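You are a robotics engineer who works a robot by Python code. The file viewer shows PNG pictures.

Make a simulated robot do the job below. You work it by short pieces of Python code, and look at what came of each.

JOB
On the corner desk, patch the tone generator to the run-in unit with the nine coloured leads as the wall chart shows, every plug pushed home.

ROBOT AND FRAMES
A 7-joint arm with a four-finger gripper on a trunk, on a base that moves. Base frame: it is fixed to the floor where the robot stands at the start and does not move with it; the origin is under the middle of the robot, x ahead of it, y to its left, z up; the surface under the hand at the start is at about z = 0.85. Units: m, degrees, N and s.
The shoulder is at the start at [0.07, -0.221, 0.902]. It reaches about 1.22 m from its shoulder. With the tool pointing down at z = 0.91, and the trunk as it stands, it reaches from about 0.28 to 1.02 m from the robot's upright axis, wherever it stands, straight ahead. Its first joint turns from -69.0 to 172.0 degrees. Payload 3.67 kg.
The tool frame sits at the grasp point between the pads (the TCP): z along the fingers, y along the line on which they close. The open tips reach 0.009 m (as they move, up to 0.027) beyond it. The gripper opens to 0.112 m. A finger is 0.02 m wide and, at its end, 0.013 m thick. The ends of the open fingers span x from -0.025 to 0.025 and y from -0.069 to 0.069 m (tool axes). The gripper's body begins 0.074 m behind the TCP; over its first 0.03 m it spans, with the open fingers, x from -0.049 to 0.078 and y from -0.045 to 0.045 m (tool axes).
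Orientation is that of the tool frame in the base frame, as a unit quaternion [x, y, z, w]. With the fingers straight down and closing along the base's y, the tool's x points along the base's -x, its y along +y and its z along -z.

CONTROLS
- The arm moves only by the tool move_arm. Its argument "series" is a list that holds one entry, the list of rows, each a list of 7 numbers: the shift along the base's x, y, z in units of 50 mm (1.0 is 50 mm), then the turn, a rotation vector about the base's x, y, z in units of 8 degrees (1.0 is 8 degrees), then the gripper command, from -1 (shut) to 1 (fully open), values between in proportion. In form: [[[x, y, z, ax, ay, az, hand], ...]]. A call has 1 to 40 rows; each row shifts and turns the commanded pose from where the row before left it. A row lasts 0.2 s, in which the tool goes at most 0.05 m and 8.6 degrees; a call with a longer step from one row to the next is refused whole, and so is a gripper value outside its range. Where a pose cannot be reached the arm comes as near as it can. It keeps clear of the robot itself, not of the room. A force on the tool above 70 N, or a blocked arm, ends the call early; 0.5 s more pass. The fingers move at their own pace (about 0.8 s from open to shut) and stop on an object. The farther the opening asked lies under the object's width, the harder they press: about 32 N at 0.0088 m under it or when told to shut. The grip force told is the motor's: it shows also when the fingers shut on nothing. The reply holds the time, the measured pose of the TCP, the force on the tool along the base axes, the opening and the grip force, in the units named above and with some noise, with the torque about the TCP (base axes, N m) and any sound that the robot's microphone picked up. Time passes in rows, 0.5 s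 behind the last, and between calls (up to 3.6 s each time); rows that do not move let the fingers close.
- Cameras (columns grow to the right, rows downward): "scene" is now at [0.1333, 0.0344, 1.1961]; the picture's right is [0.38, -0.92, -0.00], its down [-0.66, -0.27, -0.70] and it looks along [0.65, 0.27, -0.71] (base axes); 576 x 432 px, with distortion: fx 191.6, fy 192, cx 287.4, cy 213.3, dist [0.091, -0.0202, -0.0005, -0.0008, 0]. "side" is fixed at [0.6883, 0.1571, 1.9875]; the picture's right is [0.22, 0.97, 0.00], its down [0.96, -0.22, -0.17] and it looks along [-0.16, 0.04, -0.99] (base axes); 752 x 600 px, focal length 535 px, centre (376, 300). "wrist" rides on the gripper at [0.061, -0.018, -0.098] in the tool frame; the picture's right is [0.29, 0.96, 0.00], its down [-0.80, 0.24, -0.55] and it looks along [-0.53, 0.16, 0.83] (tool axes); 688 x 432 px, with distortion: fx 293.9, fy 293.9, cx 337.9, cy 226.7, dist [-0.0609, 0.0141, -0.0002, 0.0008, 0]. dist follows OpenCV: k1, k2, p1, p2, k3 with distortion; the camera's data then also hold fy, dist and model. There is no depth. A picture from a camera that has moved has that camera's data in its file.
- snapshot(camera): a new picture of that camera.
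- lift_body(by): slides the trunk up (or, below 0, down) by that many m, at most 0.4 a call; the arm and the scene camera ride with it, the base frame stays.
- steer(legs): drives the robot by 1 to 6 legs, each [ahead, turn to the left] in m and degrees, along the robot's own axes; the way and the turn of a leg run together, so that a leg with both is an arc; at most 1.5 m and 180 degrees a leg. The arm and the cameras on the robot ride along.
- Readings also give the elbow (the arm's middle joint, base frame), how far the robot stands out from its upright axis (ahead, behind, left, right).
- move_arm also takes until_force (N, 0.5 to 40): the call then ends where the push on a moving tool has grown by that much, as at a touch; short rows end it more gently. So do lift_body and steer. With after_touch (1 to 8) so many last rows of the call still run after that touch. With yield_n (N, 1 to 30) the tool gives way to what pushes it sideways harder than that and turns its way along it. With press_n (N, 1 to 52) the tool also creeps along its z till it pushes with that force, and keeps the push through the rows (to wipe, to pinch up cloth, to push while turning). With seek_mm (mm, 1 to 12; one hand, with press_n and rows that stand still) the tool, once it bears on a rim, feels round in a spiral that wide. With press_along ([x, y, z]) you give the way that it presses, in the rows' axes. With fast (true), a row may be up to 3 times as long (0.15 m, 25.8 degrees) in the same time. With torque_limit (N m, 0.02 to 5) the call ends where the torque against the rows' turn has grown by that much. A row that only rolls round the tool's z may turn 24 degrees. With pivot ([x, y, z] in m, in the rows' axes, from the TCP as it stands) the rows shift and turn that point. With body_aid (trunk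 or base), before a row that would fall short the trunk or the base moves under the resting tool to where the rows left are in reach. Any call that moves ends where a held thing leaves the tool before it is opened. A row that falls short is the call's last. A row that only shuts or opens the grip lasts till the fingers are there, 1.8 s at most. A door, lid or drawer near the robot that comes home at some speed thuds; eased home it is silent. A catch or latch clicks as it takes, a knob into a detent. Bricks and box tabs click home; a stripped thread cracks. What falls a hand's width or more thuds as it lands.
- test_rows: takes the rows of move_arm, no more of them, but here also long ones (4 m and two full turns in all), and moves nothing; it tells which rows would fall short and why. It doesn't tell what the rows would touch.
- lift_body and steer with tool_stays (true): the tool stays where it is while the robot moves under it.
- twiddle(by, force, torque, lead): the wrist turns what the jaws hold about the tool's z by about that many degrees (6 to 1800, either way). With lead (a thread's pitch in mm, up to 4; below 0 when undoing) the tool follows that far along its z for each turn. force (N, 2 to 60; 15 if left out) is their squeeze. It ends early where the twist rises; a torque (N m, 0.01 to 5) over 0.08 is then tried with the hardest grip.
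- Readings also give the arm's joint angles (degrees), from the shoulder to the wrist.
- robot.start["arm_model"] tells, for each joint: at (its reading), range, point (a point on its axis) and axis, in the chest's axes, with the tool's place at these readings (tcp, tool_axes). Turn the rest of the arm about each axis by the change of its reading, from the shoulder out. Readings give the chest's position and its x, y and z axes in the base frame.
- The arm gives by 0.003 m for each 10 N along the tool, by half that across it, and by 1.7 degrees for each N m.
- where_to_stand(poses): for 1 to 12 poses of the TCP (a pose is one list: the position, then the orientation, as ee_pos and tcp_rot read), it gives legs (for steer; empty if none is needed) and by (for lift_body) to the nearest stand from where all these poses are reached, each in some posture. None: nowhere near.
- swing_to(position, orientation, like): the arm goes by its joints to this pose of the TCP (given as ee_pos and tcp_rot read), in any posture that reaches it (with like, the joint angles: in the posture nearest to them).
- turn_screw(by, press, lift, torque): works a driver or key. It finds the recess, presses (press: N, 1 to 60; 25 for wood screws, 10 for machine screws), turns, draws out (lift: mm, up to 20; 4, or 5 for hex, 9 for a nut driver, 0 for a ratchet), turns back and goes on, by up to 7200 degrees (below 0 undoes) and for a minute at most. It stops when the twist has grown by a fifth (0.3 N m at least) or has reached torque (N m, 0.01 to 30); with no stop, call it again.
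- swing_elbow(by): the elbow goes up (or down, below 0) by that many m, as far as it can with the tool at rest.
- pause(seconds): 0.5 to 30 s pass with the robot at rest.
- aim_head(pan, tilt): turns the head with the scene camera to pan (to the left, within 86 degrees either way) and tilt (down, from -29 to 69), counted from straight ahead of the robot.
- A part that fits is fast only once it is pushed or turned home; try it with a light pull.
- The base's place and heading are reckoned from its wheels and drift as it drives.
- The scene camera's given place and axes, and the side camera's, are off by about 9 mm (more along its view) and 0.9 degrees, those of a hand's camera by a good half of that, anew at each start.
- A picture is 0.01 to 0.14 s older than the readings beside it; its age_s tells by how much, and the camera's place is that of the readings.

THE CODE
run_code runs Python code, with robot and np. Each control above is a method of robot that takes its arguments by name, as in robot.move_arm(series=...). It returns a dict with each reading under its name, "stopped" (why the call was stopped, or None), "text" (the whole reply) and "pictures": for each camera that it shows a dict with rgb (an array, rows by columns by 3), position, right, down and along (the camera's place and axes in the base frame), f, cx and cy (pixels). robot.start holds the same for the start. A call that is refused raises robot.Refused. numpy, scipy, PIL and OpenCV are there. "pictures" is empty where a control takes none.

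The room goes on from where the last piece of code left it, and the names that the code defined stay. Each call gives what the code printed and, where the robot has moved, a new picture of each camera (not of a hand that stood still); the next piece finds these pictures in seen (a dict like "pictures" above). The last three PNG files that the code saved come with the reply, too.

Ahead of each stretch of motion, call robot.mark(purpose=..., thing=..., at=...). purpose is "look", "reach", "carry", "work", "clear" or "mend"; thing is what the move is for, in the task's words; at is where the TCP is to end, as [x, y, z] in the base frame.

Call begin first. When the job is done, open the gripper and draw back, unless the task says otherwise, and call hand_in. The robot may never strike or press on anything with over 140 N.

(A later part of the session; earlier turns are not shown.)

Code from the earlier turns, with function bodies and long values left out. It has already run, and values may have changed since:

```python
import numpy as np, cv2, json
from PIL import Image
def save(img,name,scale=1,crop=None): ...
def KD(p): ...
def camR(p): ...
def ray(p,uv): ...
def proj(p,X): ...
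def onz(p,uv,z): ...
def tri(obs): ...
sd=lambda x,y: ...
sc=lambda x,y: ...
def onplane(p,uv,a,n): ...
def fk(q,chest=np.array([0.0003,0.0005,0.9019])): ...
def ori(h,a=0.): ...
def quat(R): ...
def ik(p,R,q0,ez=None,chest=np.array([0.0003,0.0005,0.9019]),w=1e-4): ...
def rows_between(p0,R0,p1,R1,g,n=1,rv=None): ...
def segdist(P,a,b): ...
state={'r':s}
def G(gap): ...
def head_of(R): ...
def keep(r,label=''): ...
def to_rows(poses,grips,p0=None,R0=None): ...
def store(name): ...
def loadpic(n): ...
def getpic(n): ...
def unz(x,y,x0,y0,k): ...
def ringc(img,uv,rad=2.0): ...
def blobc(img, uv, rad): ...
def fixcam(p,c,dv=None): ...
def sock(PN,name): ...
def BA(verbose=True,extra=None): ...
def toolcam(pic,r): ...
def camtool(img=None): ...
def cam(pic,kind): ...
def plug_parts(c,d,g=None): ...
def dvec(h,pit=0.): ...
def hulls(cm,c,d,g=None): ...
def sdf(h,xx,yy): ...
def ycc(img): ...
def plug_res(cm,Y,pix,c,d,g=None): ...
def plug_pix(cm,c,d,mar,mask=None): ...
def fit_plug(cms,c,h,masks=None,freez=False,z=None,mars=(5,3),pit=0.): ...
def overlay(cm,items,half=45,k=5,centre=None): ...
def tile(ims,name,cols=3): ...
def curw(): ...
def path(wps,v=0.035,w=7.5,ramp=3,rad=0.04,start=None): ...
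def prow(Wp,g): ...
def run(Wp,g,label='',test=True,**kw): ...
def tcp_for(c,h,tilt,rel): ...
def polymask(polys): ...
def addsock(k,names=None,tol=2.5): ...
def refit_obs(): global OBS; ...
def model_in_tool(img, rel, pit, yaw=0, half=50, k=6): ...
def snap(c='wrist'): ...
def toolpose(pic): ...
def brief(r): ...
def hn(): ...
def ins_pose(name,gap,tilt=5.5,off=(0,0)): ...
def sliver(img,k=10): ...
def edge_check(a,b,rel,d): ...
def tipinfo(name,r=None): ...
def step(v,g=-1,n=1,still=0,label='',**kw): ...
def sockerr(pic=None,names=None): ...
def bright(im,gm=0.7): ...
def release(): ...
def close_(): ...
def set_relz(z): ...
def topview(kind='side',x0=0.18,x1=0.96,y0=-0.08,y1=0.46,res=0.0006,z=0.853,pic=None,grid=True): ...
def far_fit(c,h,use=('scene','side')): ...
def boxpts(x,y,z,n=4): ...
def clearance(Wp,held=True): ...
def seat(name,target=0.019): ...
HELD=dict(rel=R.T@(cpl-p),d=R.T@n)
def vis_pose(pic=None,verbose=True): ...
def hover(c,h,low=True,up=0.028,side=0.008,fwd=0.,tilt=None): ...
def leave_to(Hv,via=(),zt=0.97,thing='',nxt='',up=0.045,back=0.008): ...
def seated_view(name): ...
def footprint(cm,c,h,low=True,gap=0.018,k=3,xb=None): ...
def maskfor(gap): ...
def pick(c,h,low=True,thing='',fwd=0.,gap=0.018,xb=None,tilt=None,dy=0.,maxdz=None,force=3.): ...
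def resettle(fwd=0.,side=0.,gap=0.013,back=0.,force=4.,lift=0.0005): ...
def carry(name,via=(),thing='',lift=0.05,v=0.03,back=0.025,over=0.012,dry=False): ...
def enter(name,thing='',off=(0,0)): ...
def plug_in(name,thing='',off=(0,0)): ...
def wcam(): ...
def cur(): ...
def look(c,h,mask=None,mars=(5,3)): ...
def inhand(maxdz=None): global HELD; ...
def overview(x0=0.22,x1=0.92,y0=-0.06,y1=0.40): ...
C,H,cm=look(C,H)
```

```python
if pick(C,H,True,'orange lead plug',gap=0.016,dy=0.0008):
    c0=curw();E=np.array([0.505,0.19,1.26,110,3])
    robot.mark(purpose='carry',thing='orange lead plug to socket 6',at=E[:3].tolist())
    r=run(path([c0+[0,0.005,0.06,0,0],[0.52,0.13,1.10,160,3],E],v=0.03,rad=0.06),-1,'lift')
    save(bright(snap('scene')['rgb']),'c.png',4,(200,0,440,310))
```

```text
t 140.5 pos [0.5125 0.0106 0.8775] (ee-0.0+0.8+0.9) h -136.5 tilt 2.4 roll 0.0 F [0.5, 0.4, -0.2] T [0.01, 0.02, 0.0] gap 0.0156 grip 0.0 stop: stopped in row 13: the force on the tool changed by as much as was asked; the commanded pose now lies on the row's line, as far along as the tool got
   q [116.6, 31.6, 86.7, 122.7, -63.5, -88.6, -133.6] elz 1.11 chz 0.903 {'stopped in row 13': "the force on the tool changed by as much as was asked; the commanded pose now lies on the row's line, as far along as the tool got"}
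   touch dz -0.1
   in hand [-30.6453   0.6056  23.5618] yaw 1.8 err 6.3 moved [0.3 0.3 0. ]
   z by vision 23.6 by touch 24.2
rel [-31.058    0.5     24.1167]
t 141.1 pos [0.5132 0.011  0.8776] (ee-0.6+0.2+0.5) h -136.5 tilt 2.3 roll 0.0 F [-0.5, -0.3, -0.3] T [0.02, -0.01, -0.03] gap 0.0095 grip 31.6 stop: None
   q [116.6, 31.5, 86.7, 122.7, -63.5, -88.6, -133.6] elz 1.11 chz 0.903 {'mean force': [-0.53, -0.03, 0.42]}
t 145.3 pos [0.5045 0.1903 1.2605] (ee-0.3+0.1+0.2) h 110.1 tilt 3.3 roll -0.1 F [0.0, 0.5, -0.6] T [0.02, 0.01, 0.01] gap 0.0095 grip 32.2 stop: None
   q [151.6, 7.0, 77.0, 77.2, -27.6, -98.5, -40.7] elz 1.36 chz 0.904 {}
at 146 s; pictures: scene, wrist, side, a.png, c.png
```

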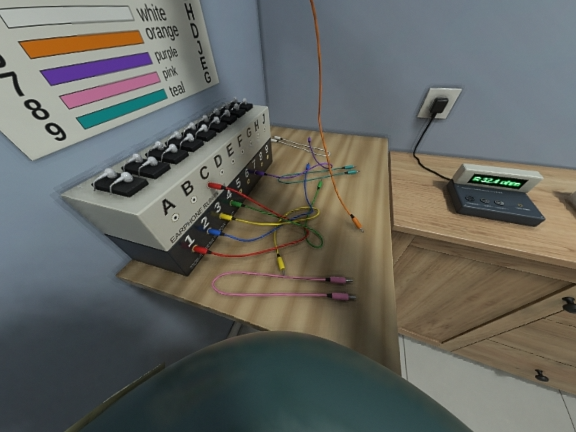

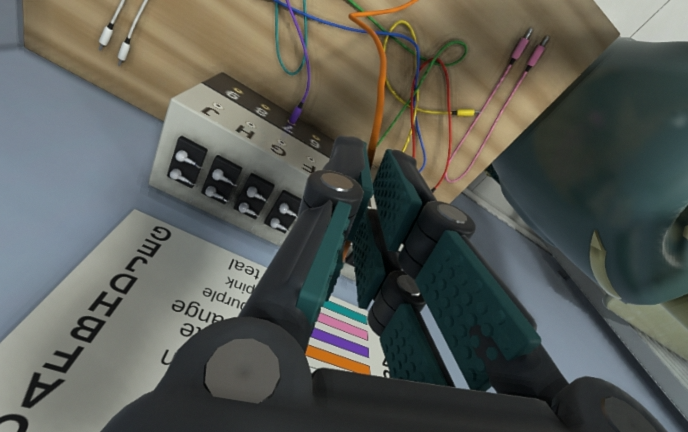

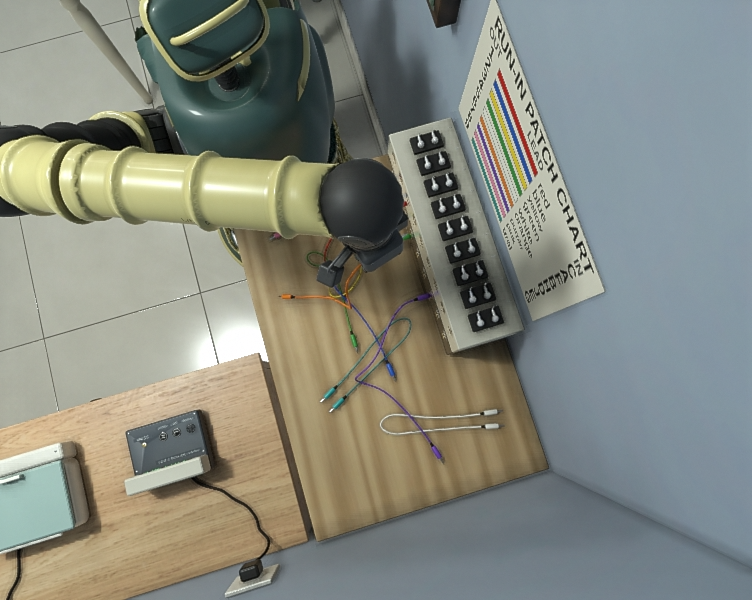

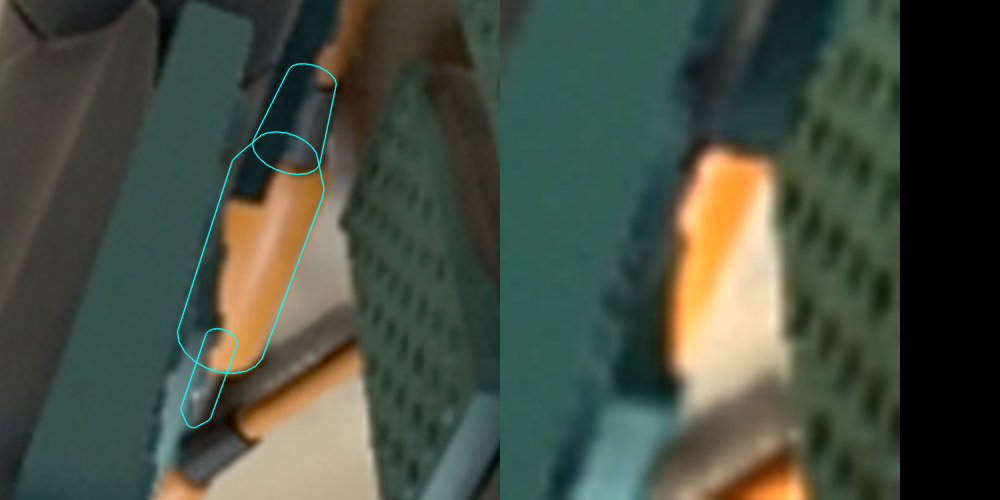

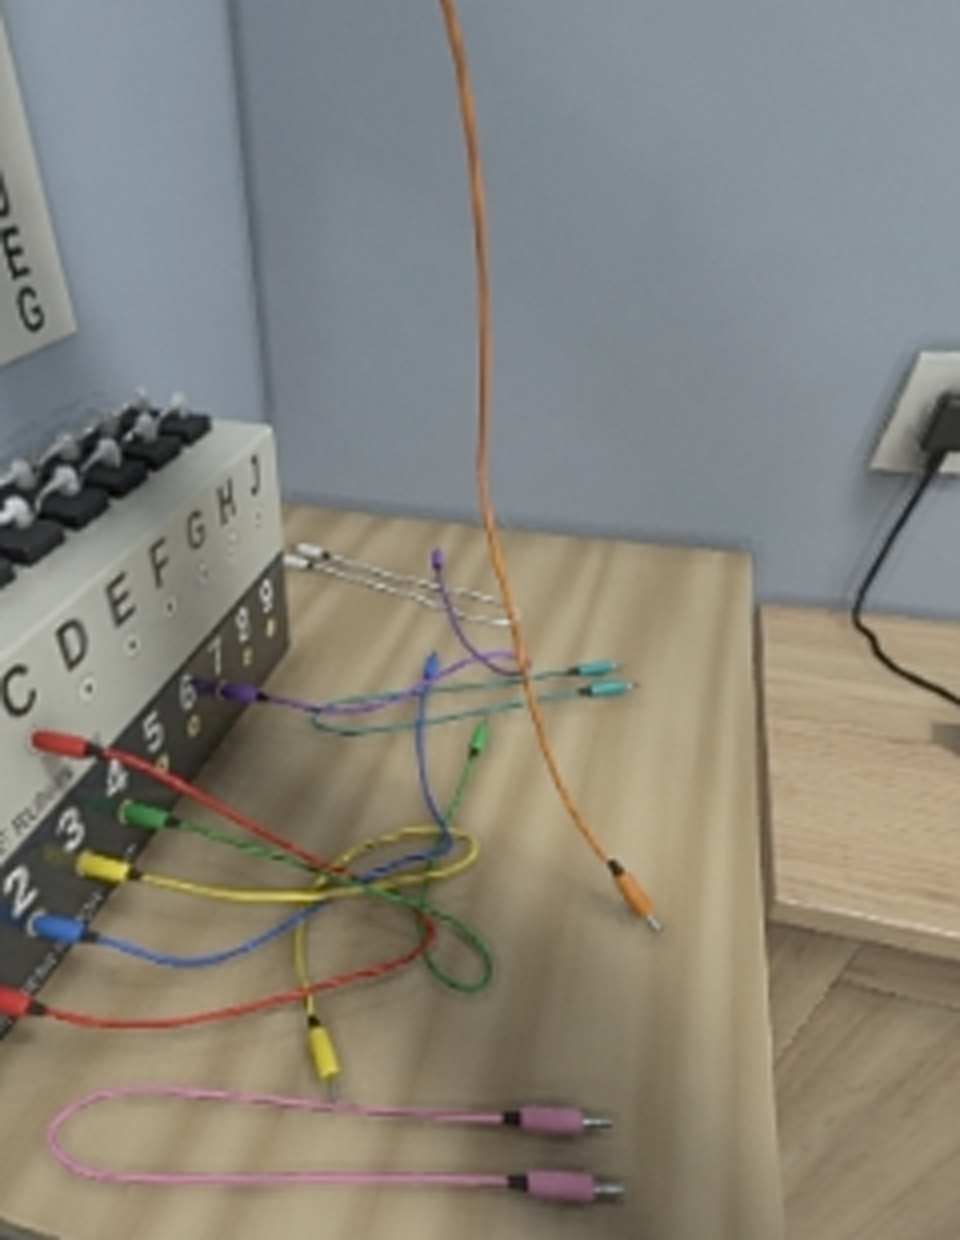

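```python
HELD['d']=ori(0,2.5).T@dvec(0)
r=carry('6',[[0.56,0.215,1.10,105,3],[0.52,0.21,0.98,96,4]],'orange lead plug to socket 6',lift=0,over=0.02)
overview()
```

```text
clear [174 172 162 137 112  89  69  48  34  33  33  33  33  23  12   9] tilt 3.9298641661947347
t 150.5 pos [0.4909 0.2333 0.9127] (ee+0.5+0.6+0.5) h 94.7 tilt 3.8 roll -0.1 F [-0.2, 0.0, -0.1] T [0.0, 0.01, 0.0] gap 0.0095 grip 31.6 stop: None
   q [145.2, 2.3, 64.8, 107.4, -35.3, -59.8, -16.9] elz 1.32 chz 0.904 {}
   vis: cam->true [ 0.8 -0.4  0.2] ee->true [-0.1 -1.5 -0.8] [('8', [0.1, -0.1]), ('9', [-0.1, 0.0])]
   tip depth -8.6 u -0.8 z -0.0 | Fn 0.0 Fu -0.2 Fz -0.1 Tu 0.00 Tz 0.00
at 151 s; pictures: scene, wrist, side, a.png, b.png, c.png
```

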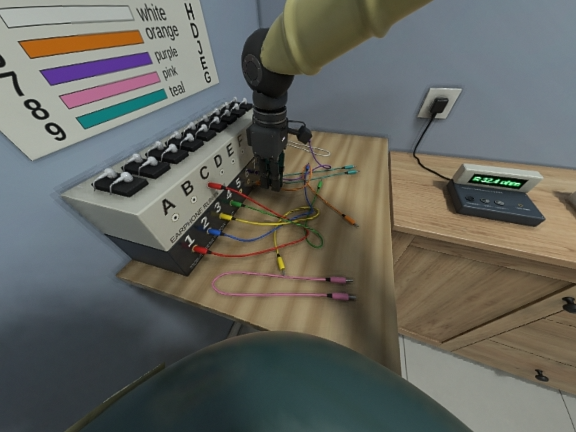

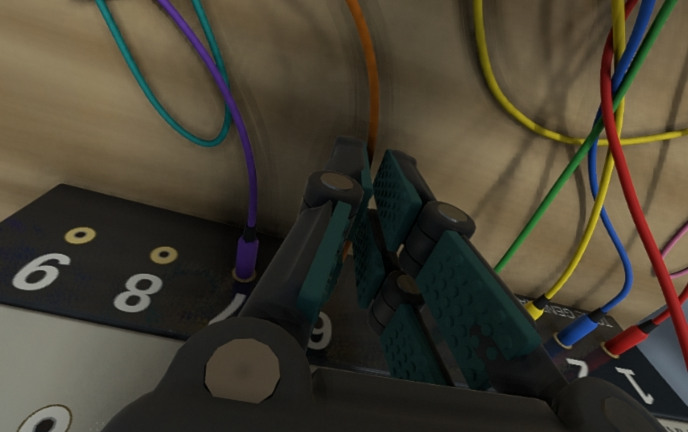

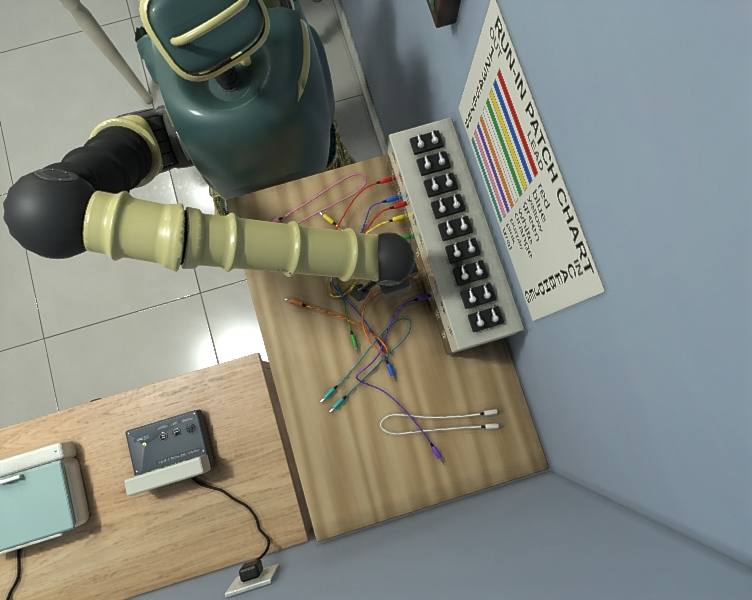

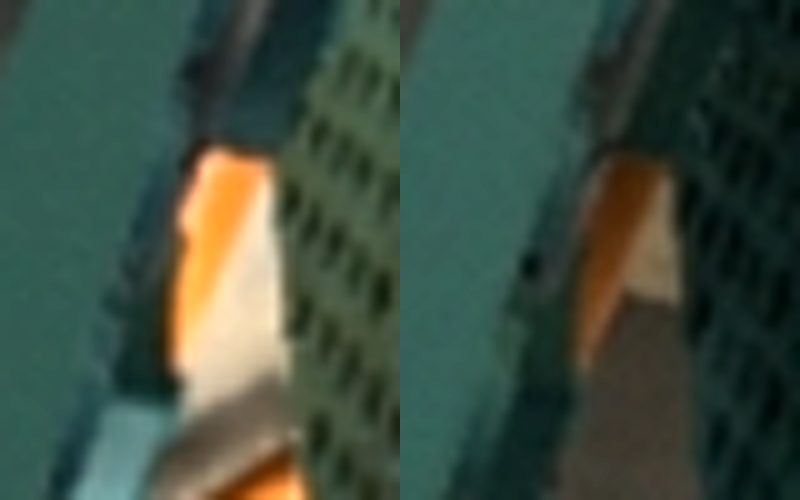

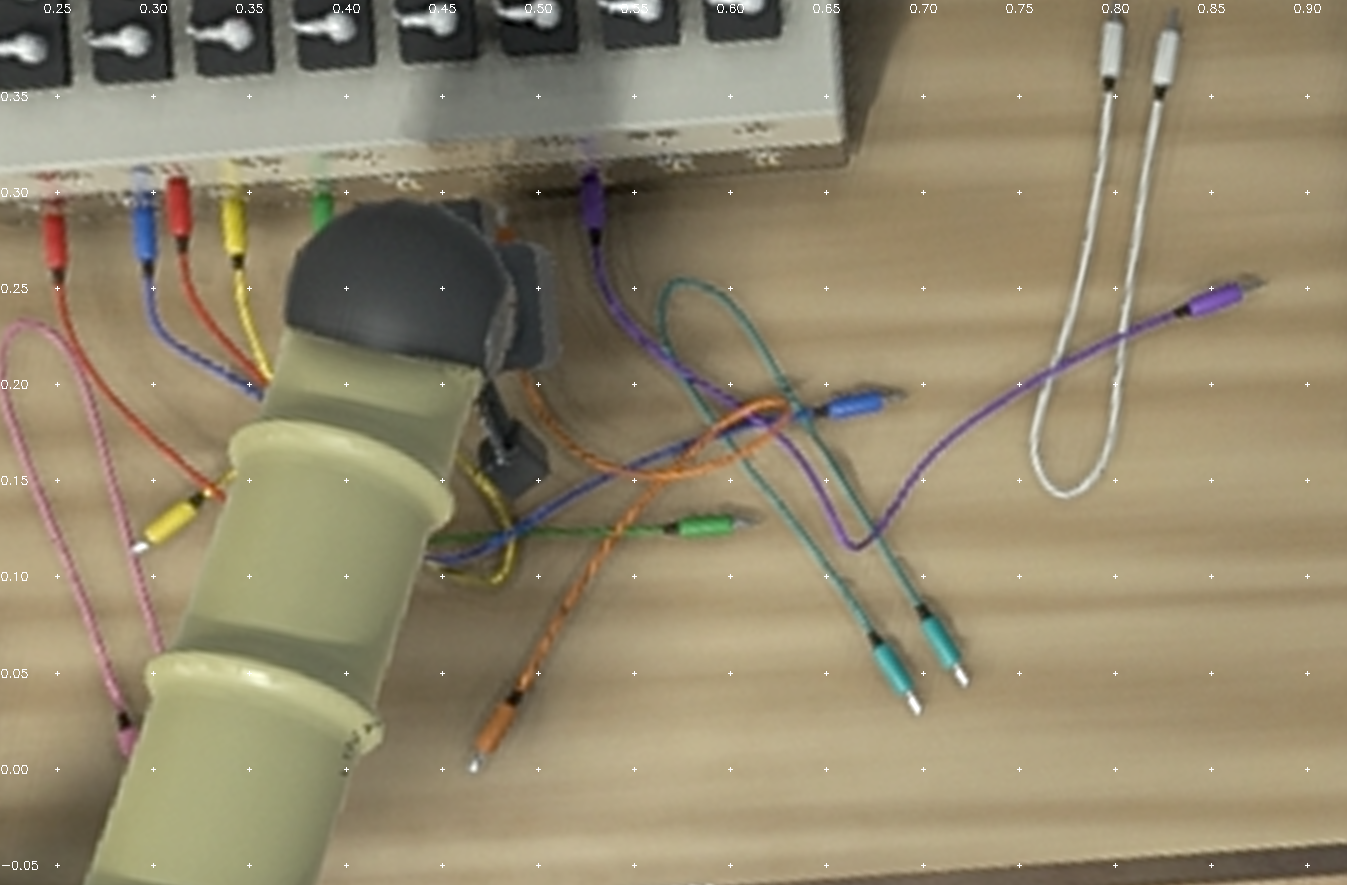

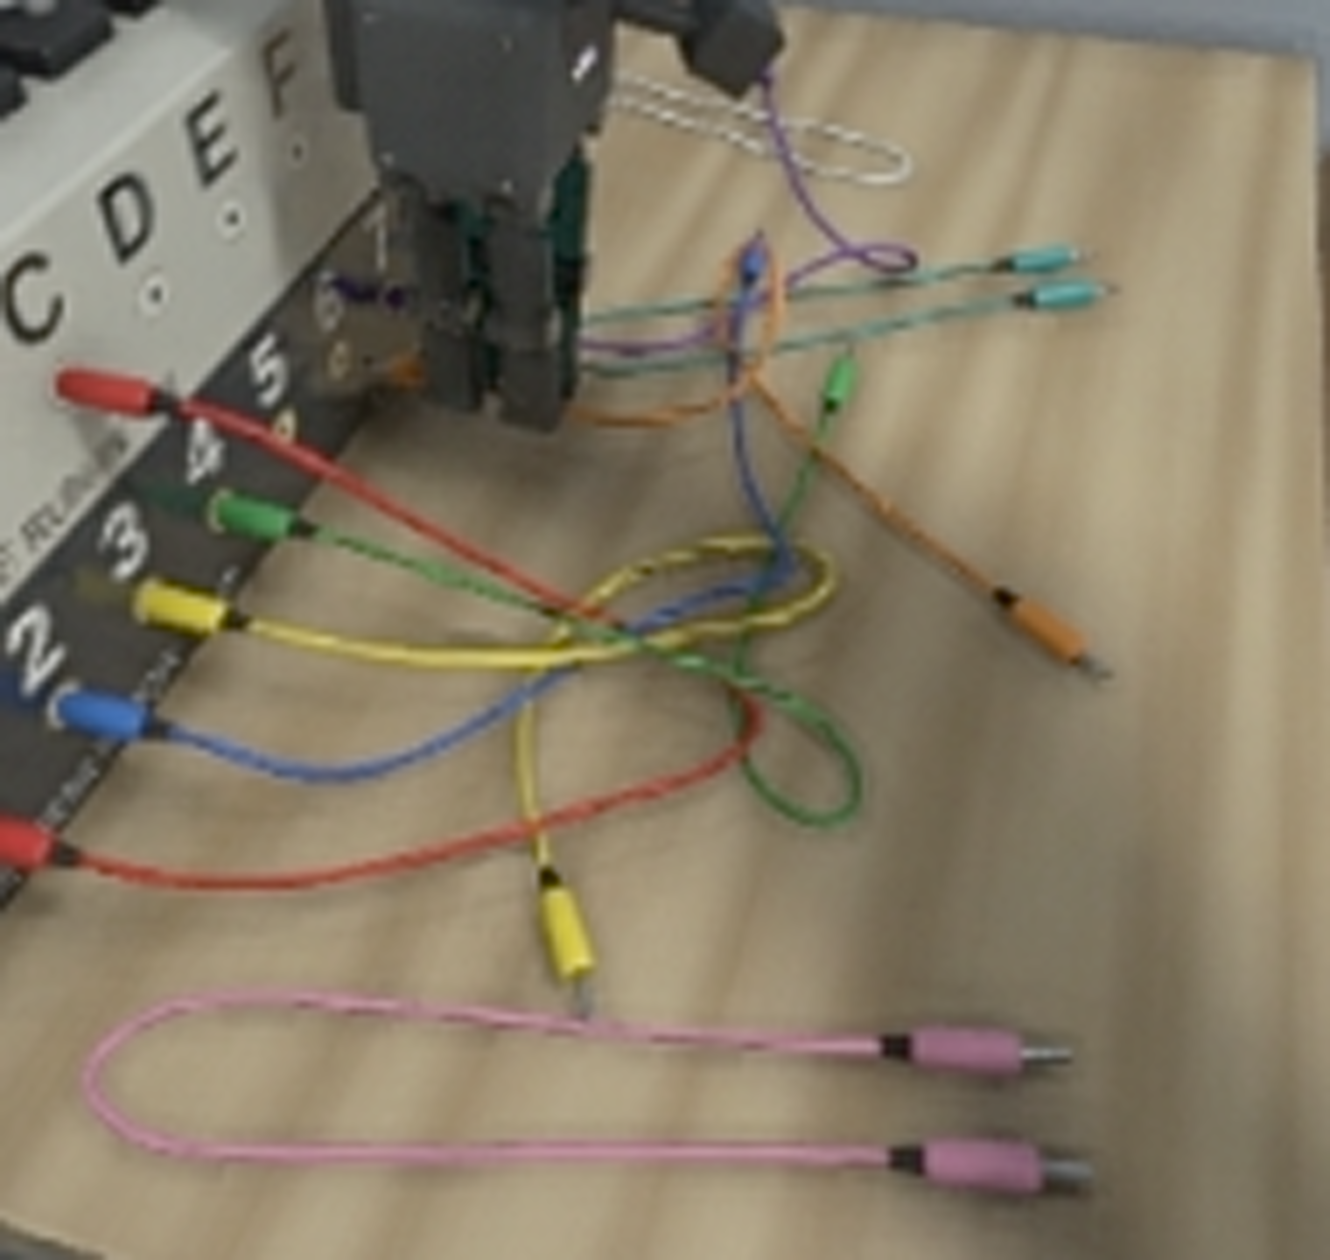

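```python
state['tilt']=4.6
plug_in('6','orange lead plug into socket 6')
```

```text
t 152.5 pos [0.4895 0.248  0.9114] (ee+0.4+1.1-0.8) h 93.8 tilt 4.2 roll 0.2 F [0.0, -2.2, -2.0] T [-0.16, 0.01, 0.02] gap 0.0095 grip 31.8 stop: None
   q [144.5, 1.0, 65.5, 106.0, -35.2, -59.7, -15.6] elz 1.32 chz 0.903 {}
   tip depth 7.3 u -0.7 z -0.6 | Fn -2.2 Fu -0.2 Fz -2.0 Tu -0.16 Tz 0.02
   tip depth 7.3 u -0.7 z -0.6 | Fn -2.2 Fu -0.2 Fz -2.0 Tu -0.16 Tz 0.02
t 153.9 pos [0.4893 0.2554 0.9118] (ee+1.4+1.4-0.6) h 93.8 tilt 3.9 roll 0.3 F [0.1, -16.1, 0.3] T [-0.36, -0.03, -0.01] gap 0.0095 grip 32.2 stop: None
   q [144.5, 0.0, 65.7, 105.1, -34.9, -60.1, -15.4] elz 1.32 chz 0.903 {'mean force': [0.74, -16.41, 0.27], 'heard': 'snap'}
   tip depth 14.7 u -0.4 z -0.4 | Fn -16.4 Fu -0.4 Fz 0.3 Tu -0.36 Tz -0.01
t 155.0 pos [0.4894 0.2554 0.911 ] (ee+1.4+1.1-0.1) h 93.9 tilt 4.5 roll 0.2 F [-0.9, 1.6, -2.3] T [-0.08, 0.01, 0.03] gap 0.0095 grip 31.5 stop: None
   q [144.4, 0.5, 65.6, 105.5, -34.9, -59.5, -15.6] elz 1.32 chz 0.903 {'mean force': [-0.1, 2.48, -2.48]}
   tip depth 14.8 u -0.3 z -0.6 | Fn 2.5 Fu 0.1 Fz -2.5 Tu -0.08 Tz 0.03
HOME
at 155 s; pictures: scene, wrist, side, a.png
```

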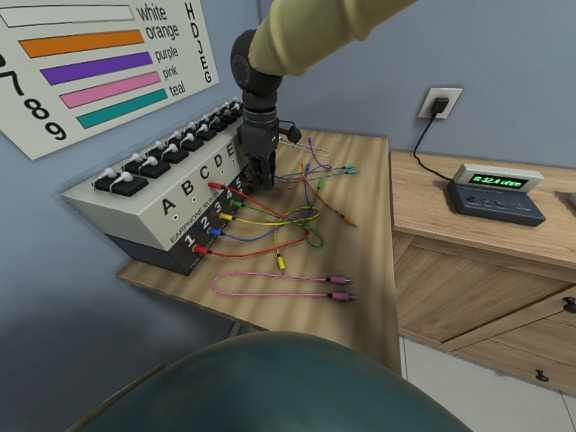

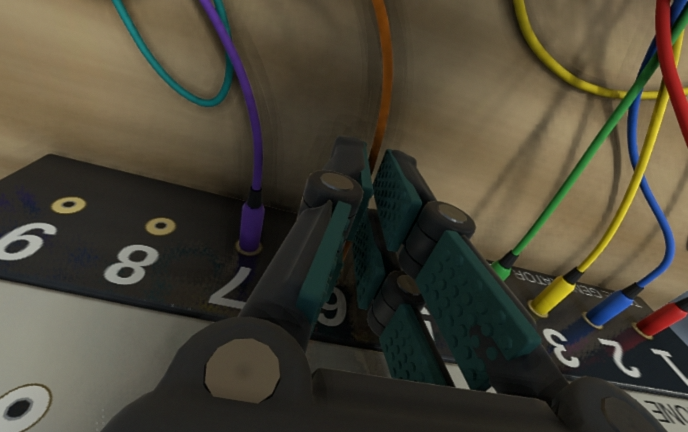

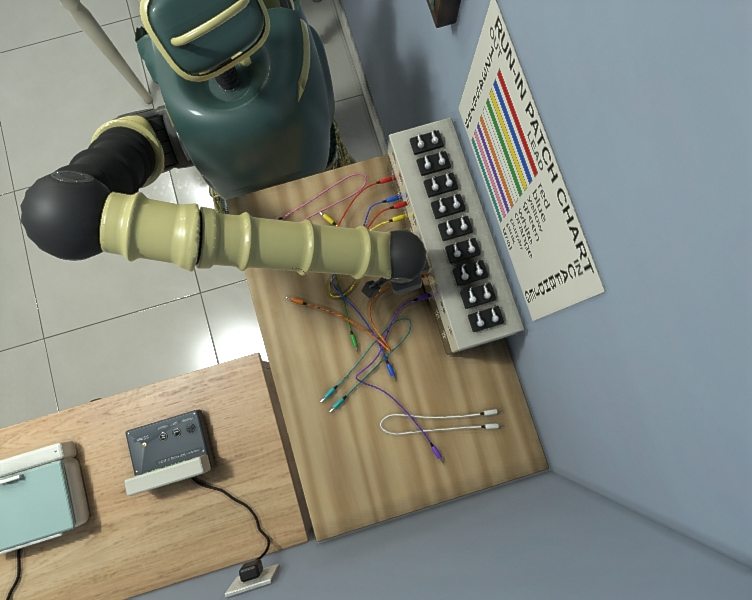

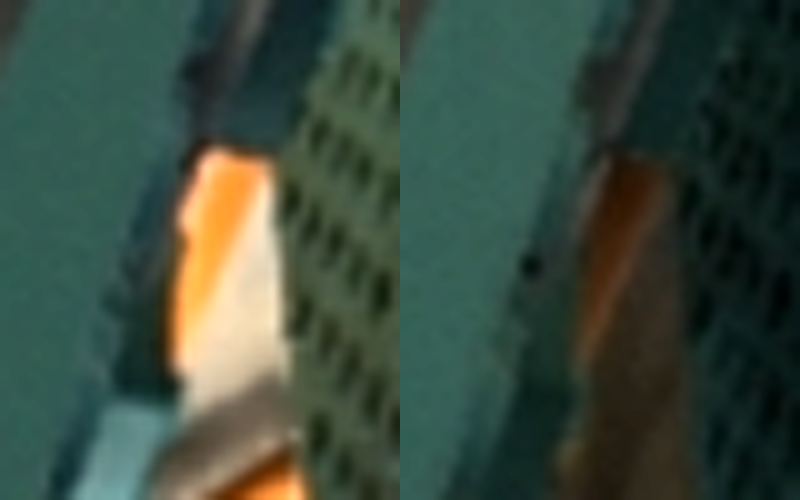

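```python
C,H=far_fit([0.797,0.375],87,('side',))
r=leave_to(hover(C,H),via=[[0.53,0.23,0.99,94,4],[0.73,0.24,0.99,90,3]],thing='orange lead plug in socket 6',nxt='white lead plug')
C,H,cm=look(C,H);tile([footprint(cm,C,H,k=3),seated_view('6')],'a.png')
```

```text
far fit [0.7972 0.3729 0.8553] h 86.8 err 4.0
clear [ 3  7 31 42 46 46 47 47 47 53 71 62 53 53 47]
t 155.6 pos [0.489  0.2539 0.9117] (ee-1.0-0.3+0.8) h 93.9 tilt 4.4 roll 0.0 F [-1.0, 1.3, -0.3] T [-0.01, 0.01, 0.0] gap 0.0207 grip 0.2 stop: None
   q [144.5, 0.6, 65.7, 105.6, -34.9, -59.6, -15.6] elz 1.32 chz 0.903 {'mean force': [-0.25, 1.58, -0.95]}
t 159.1 pos [0.8049 0.3425 0.906 ] (ee-0.3+0.8+0.3) h 87.0 tilt 3.0 roll 0.1 F [0.7, -0.3, 0.2] T [0.01, 0.0, 0.01] gap 0.0207 grip 0.1 stop: None
   q [122.0, -17.5, 56.5, 47.3, -36.7, -82.0, -34.7] elz 1.15 chz 0.904 {}
plug [0.7965 0.3754 0.8553] h 85.7 err 3.3 moved [-0.8  2.5  0. ] in tool [-0.0297  0.01    0.0524]
at 159 s; pictures: scene, wrist, side, a.png
```

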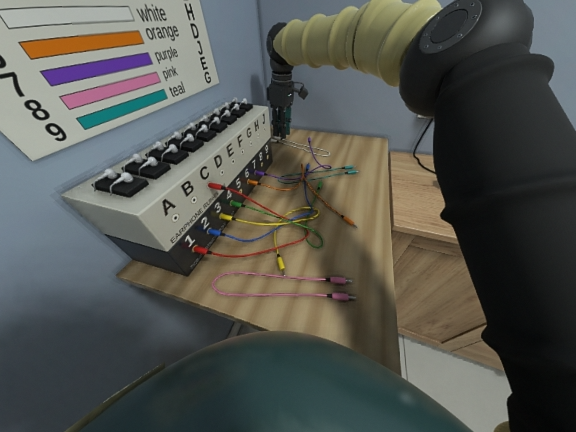

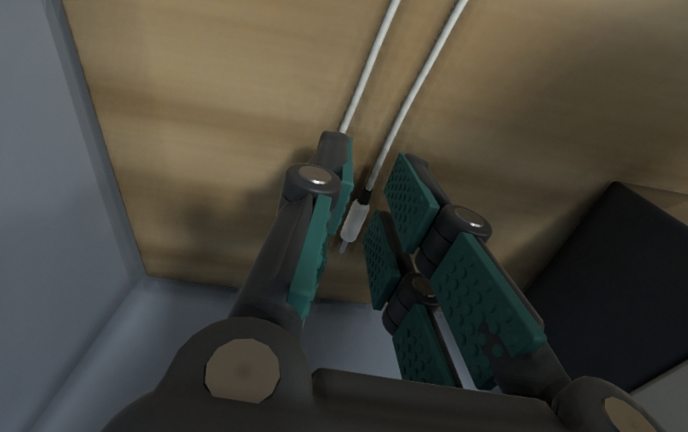

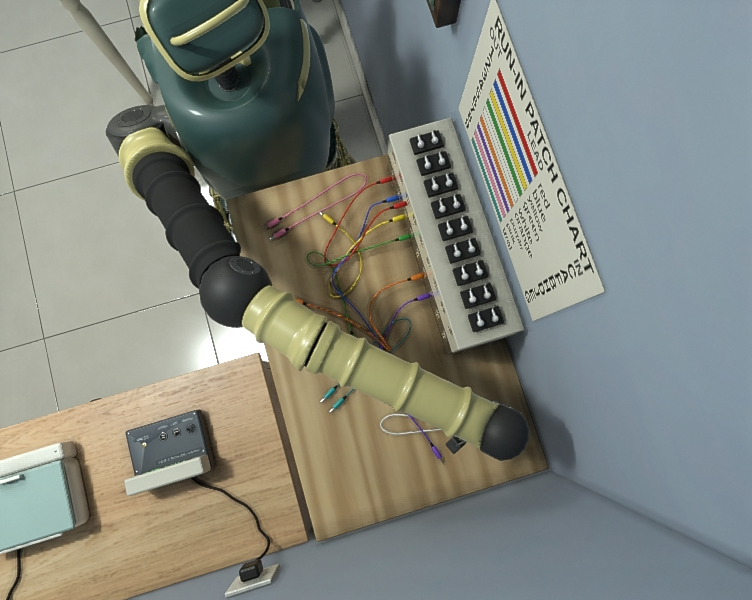

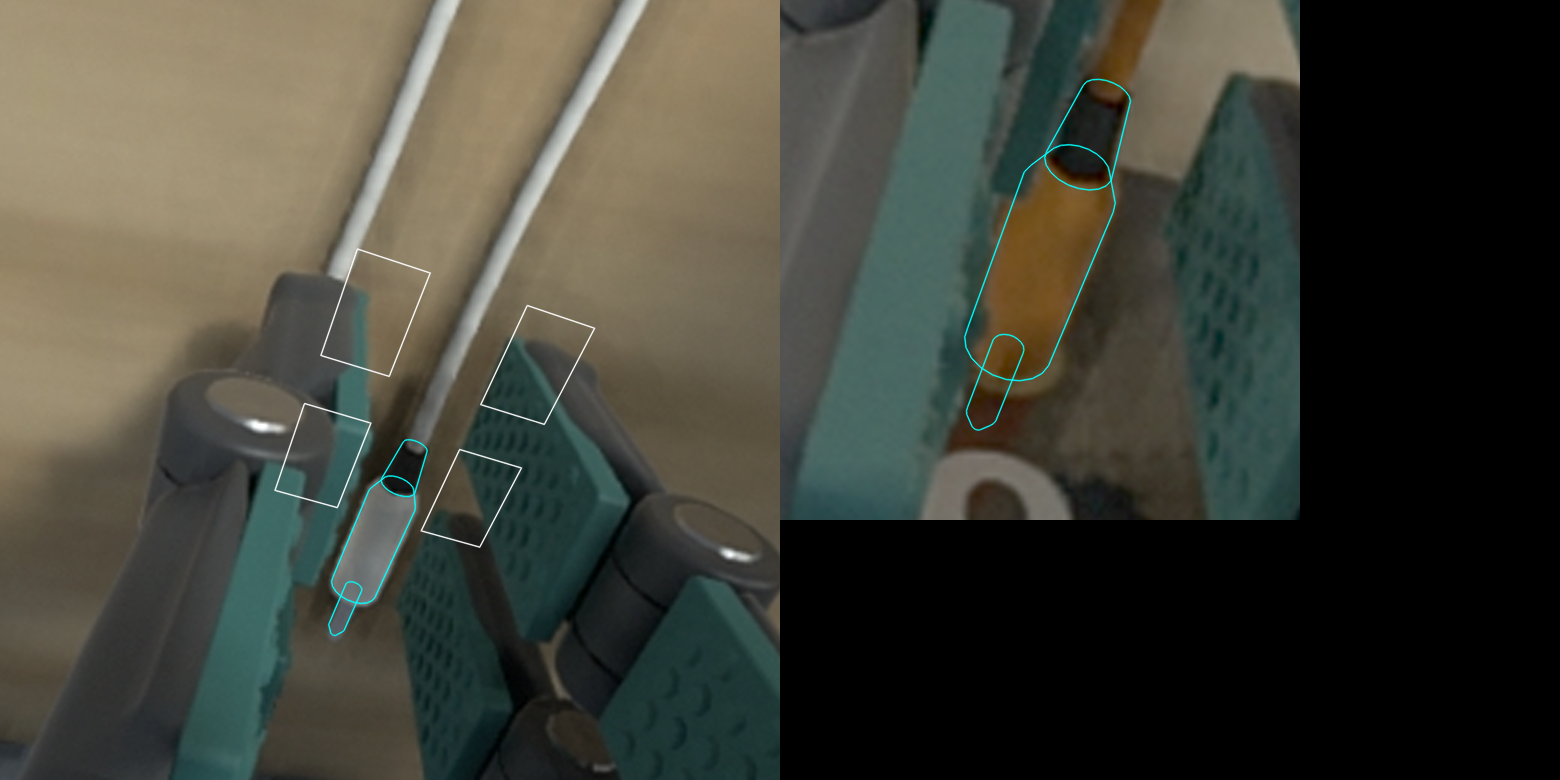

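```python
if pick(C,H-1,True,'white lead plug',gap=0.0152,dy=-0.0008):
    r=carry('5',[[0.76,0.31,1.07,90,3],[0.68,0.26,1.19,94,3],[0.50,0.20,1.04,96,4]],'white lead plug to socket 5',lift=0.06,over=0.03)
    overview()
```

```text
t 162.1 pos [0.793  0.3451 0.877 ] (ee-0.0+0.5+0.2) h 84.5 tilt 2.9 roll 0.1 F [0.2, 0.3, 1.7] T [-0.04, -0.06, 0.0] gap 0.0146 grip 0.0 stop: stopped in row 13: the force on the tool changed by as much as was asked; the commanded pose now lies on the row's line, as far along as the tool got
   q [122.1, -16.9, 56.2, 51.7, -37.2, -78.6, -30.3] elz 1.15 chz 0.904 {'stopped in row 13': "the force on the tool changed by as much as was asked; the commanded pose now lies on the row's line, as far along as the tool got"}
   touch dz -0.7
   in hand [-28.1707  -0.9605  23.1722] yaw 3.1 err 3.2 moved [ 0.2 -1.2  0. ]
   z by vision 23.2 by touch 24.0
rel [-28.6105   0.5     23.7785]
t 162.6 pos [0.7932 0.3451 0.8768] (ee-0.0+0.5+0.2) h 84.5 tilt 2.9 roll 0.1 F [-1.1, 1.8, 0.7] T [0.01, -0.04, 0.01] gap 0.0102 grip 31.4 stop: None
   q [122.1, -16.9, 56.2, 51.7, -37.2, -78.6, -30.3] elz 1.15 chz 0.904 {'mean force': [0.41, -0.32, 0.85]}
clear [ 23  38  41  44  49  56  62  69  73  70  75  89 104 101  87  73  62  55  47  39  38  39  37  35  29  18   9   6] tilt 5.202535670251085
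t 168.6 pos [0.446  0.2324 0.9101] (ee+0.5+0.1+0.9) h 94.1 tilt 4.9 roll 0.0 F [-0.3, 0.6, 0.6] T [0.0, -0.02, -0.01] gap 0.0102 grip 31.3 stop: None
   q [148.4, 2.5, 66.1, 112.1, -33.2, -56.2, -14.0] elz 1.34 chz 0.904 {}
   vis: cam->true [0.4 0.3 1.1] ee->true [-0.5  0.  -0.8] [('8', [0.0, 0.0])]
   tip depth -7.2 u -0.5 z -1.0 | Fn 0.6 Fu -0.3 Fz 0.6 Tu -0.00 Tz -0.01
at 169 s; pictures: scene, wrist, side, a.png, b.png, c.png
```

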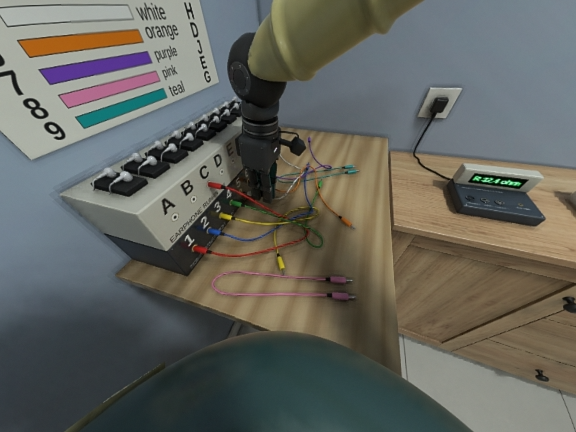

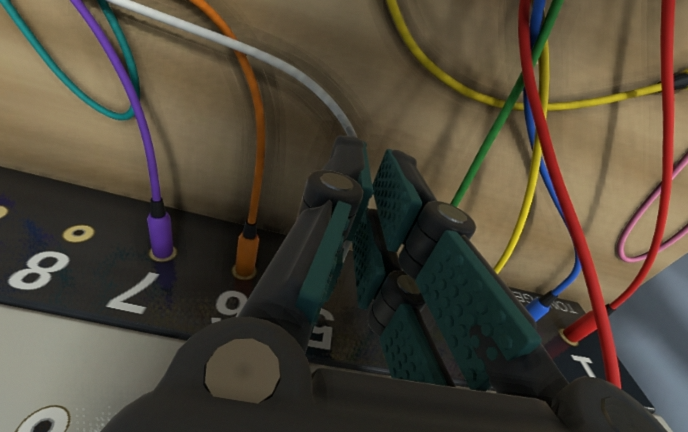

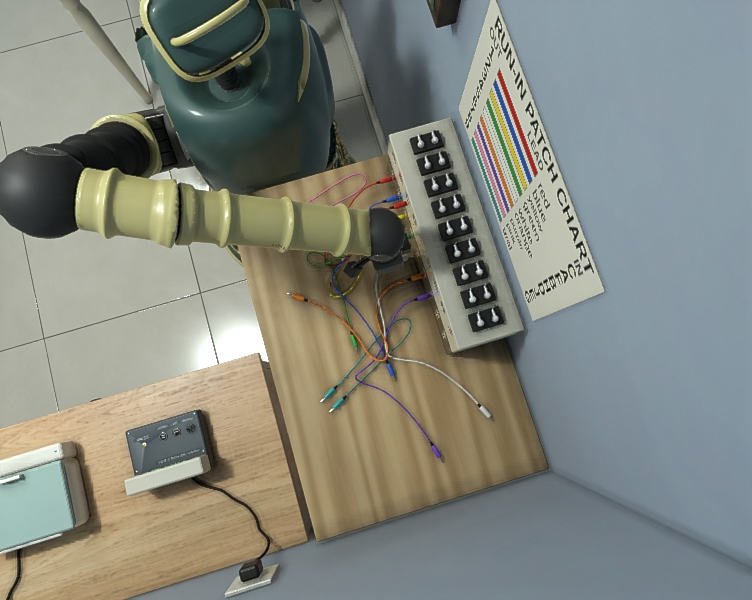

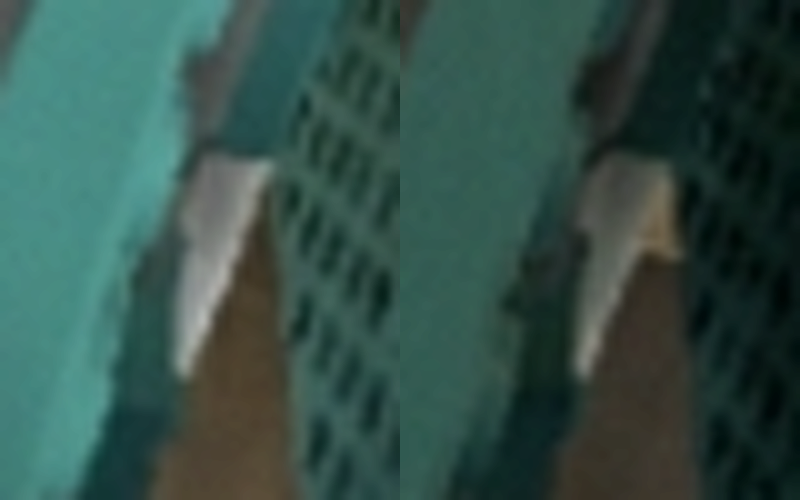

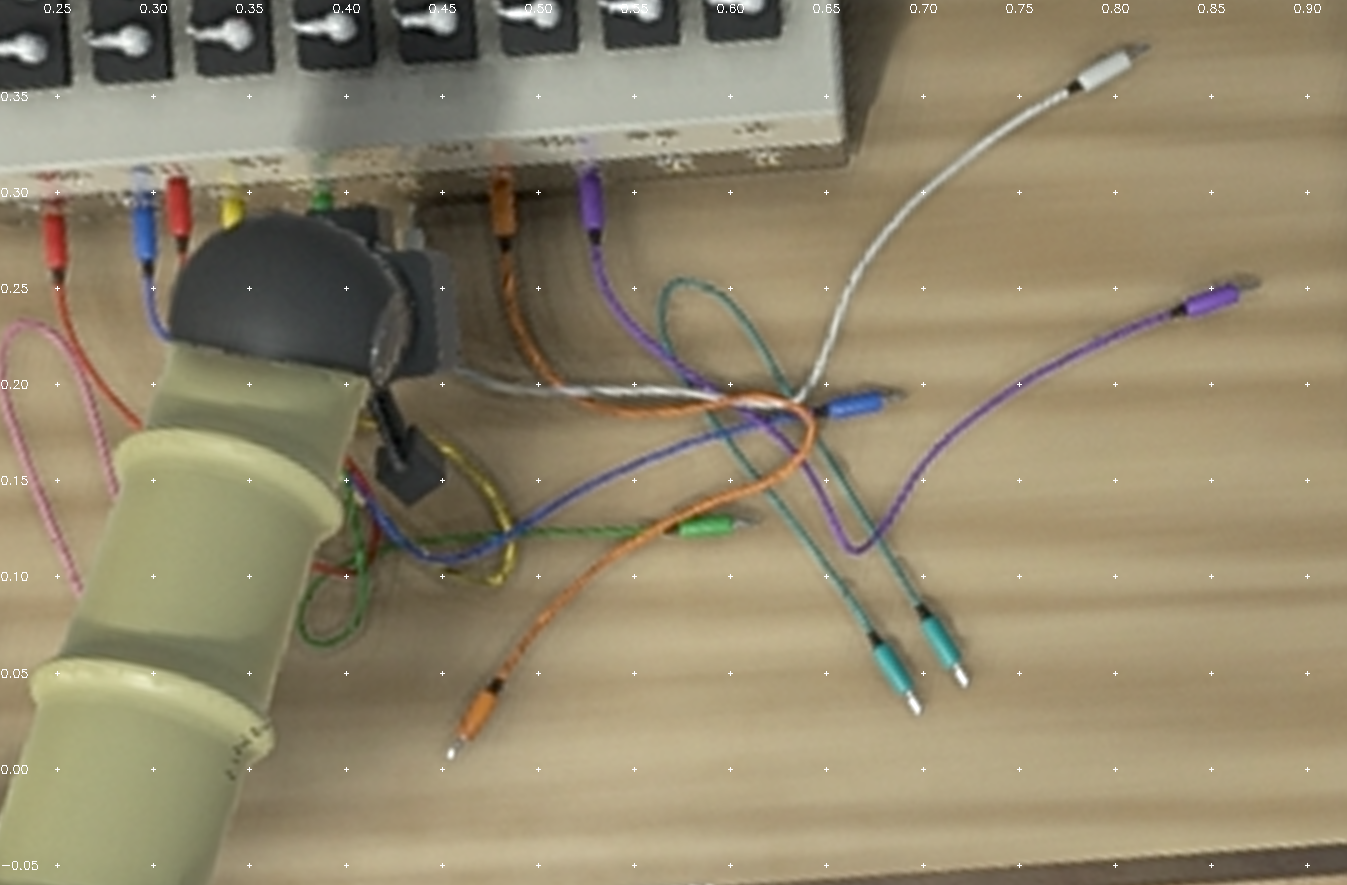

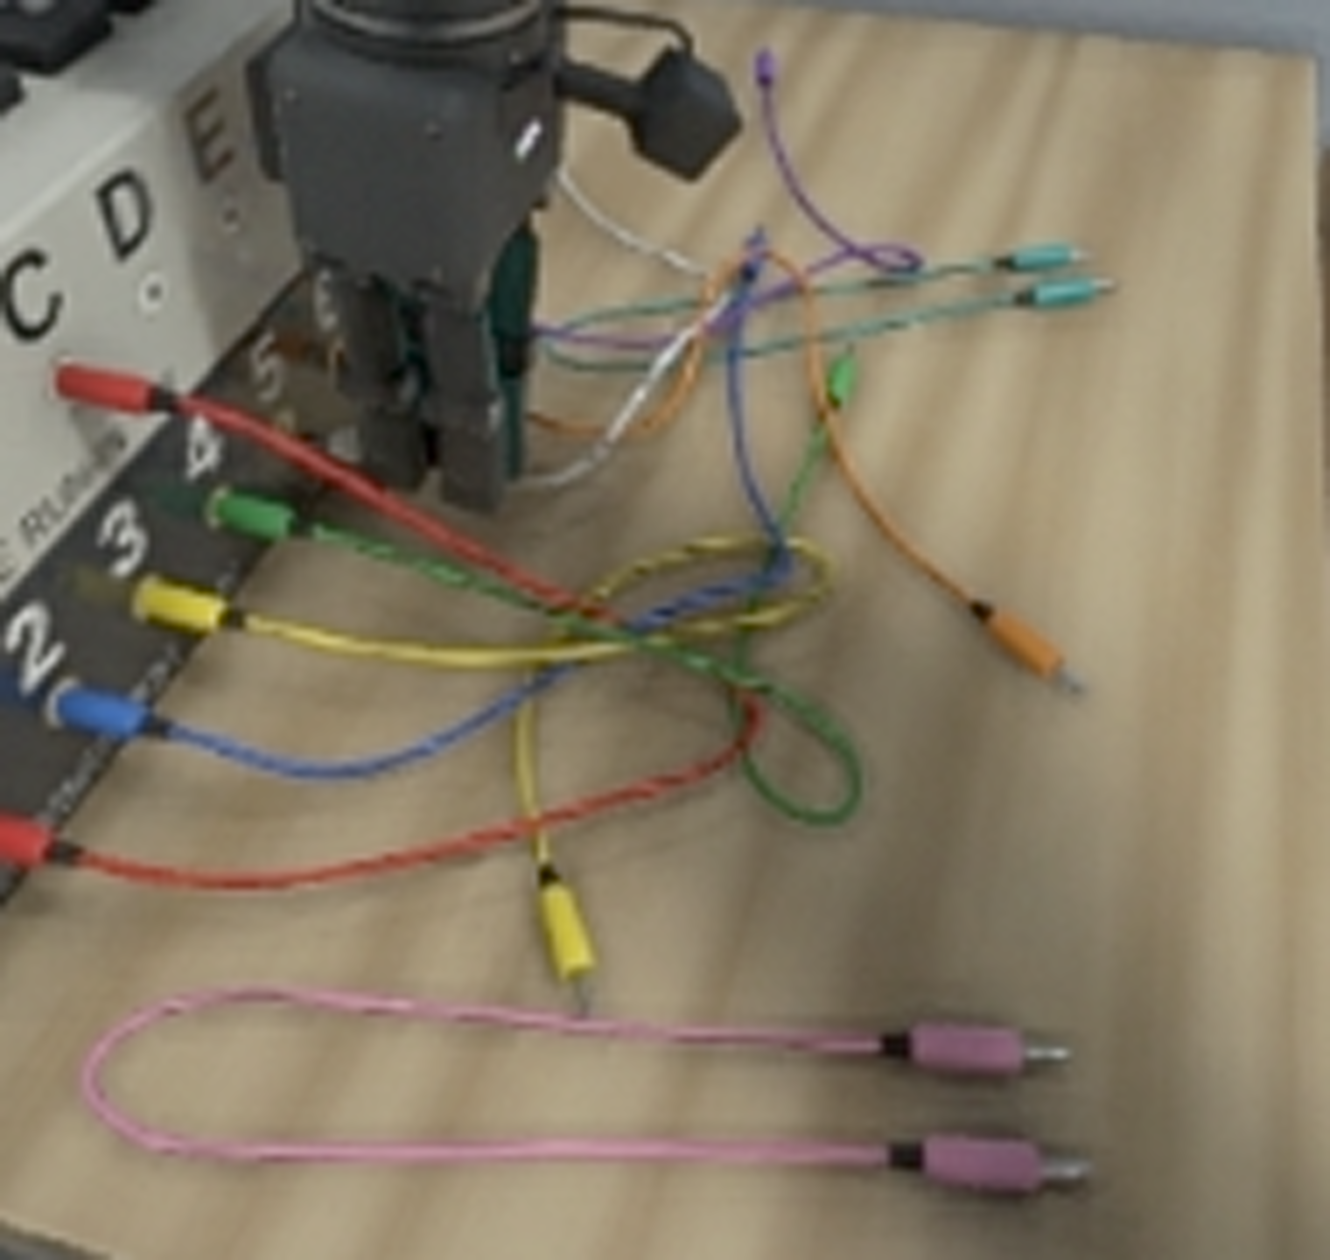

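```python
plug_in('5','white lead plug into socket 5')
```

```text
t 170.7 pos [0.4465 0.2414 0.9114] (ee+0.6+1.9+1.3) h 94.1 tilt 5.1 roll -0.4 F [-0.3, -0.2, -0.6] T [-0.02, -0.02, 0.02] gap 0.0102 grip 31.2 stop: stopped in row 8: the force on the tool changed by as much as was asked; the commanded pose now lies on the row's line, as far along as the tool got
   q [148.4, 1.7, 66.3, 111.3, -33.0, -55.9, -14.0] elz 1.34 chz 0.904 {'stopped in row 8': "the force on the tool changed by as much as was asked; the commanded pose now lies on the row's line, as far along as the tool got"}
   tip depth 1.7 u 0.9 z 0.4 | Fn -0.2 Fu -0.3 Fz -0.6 Tu -0.02 Tz 0.02
CHECK
at 171 s; pictures: scene, wrist, side, a.png
```

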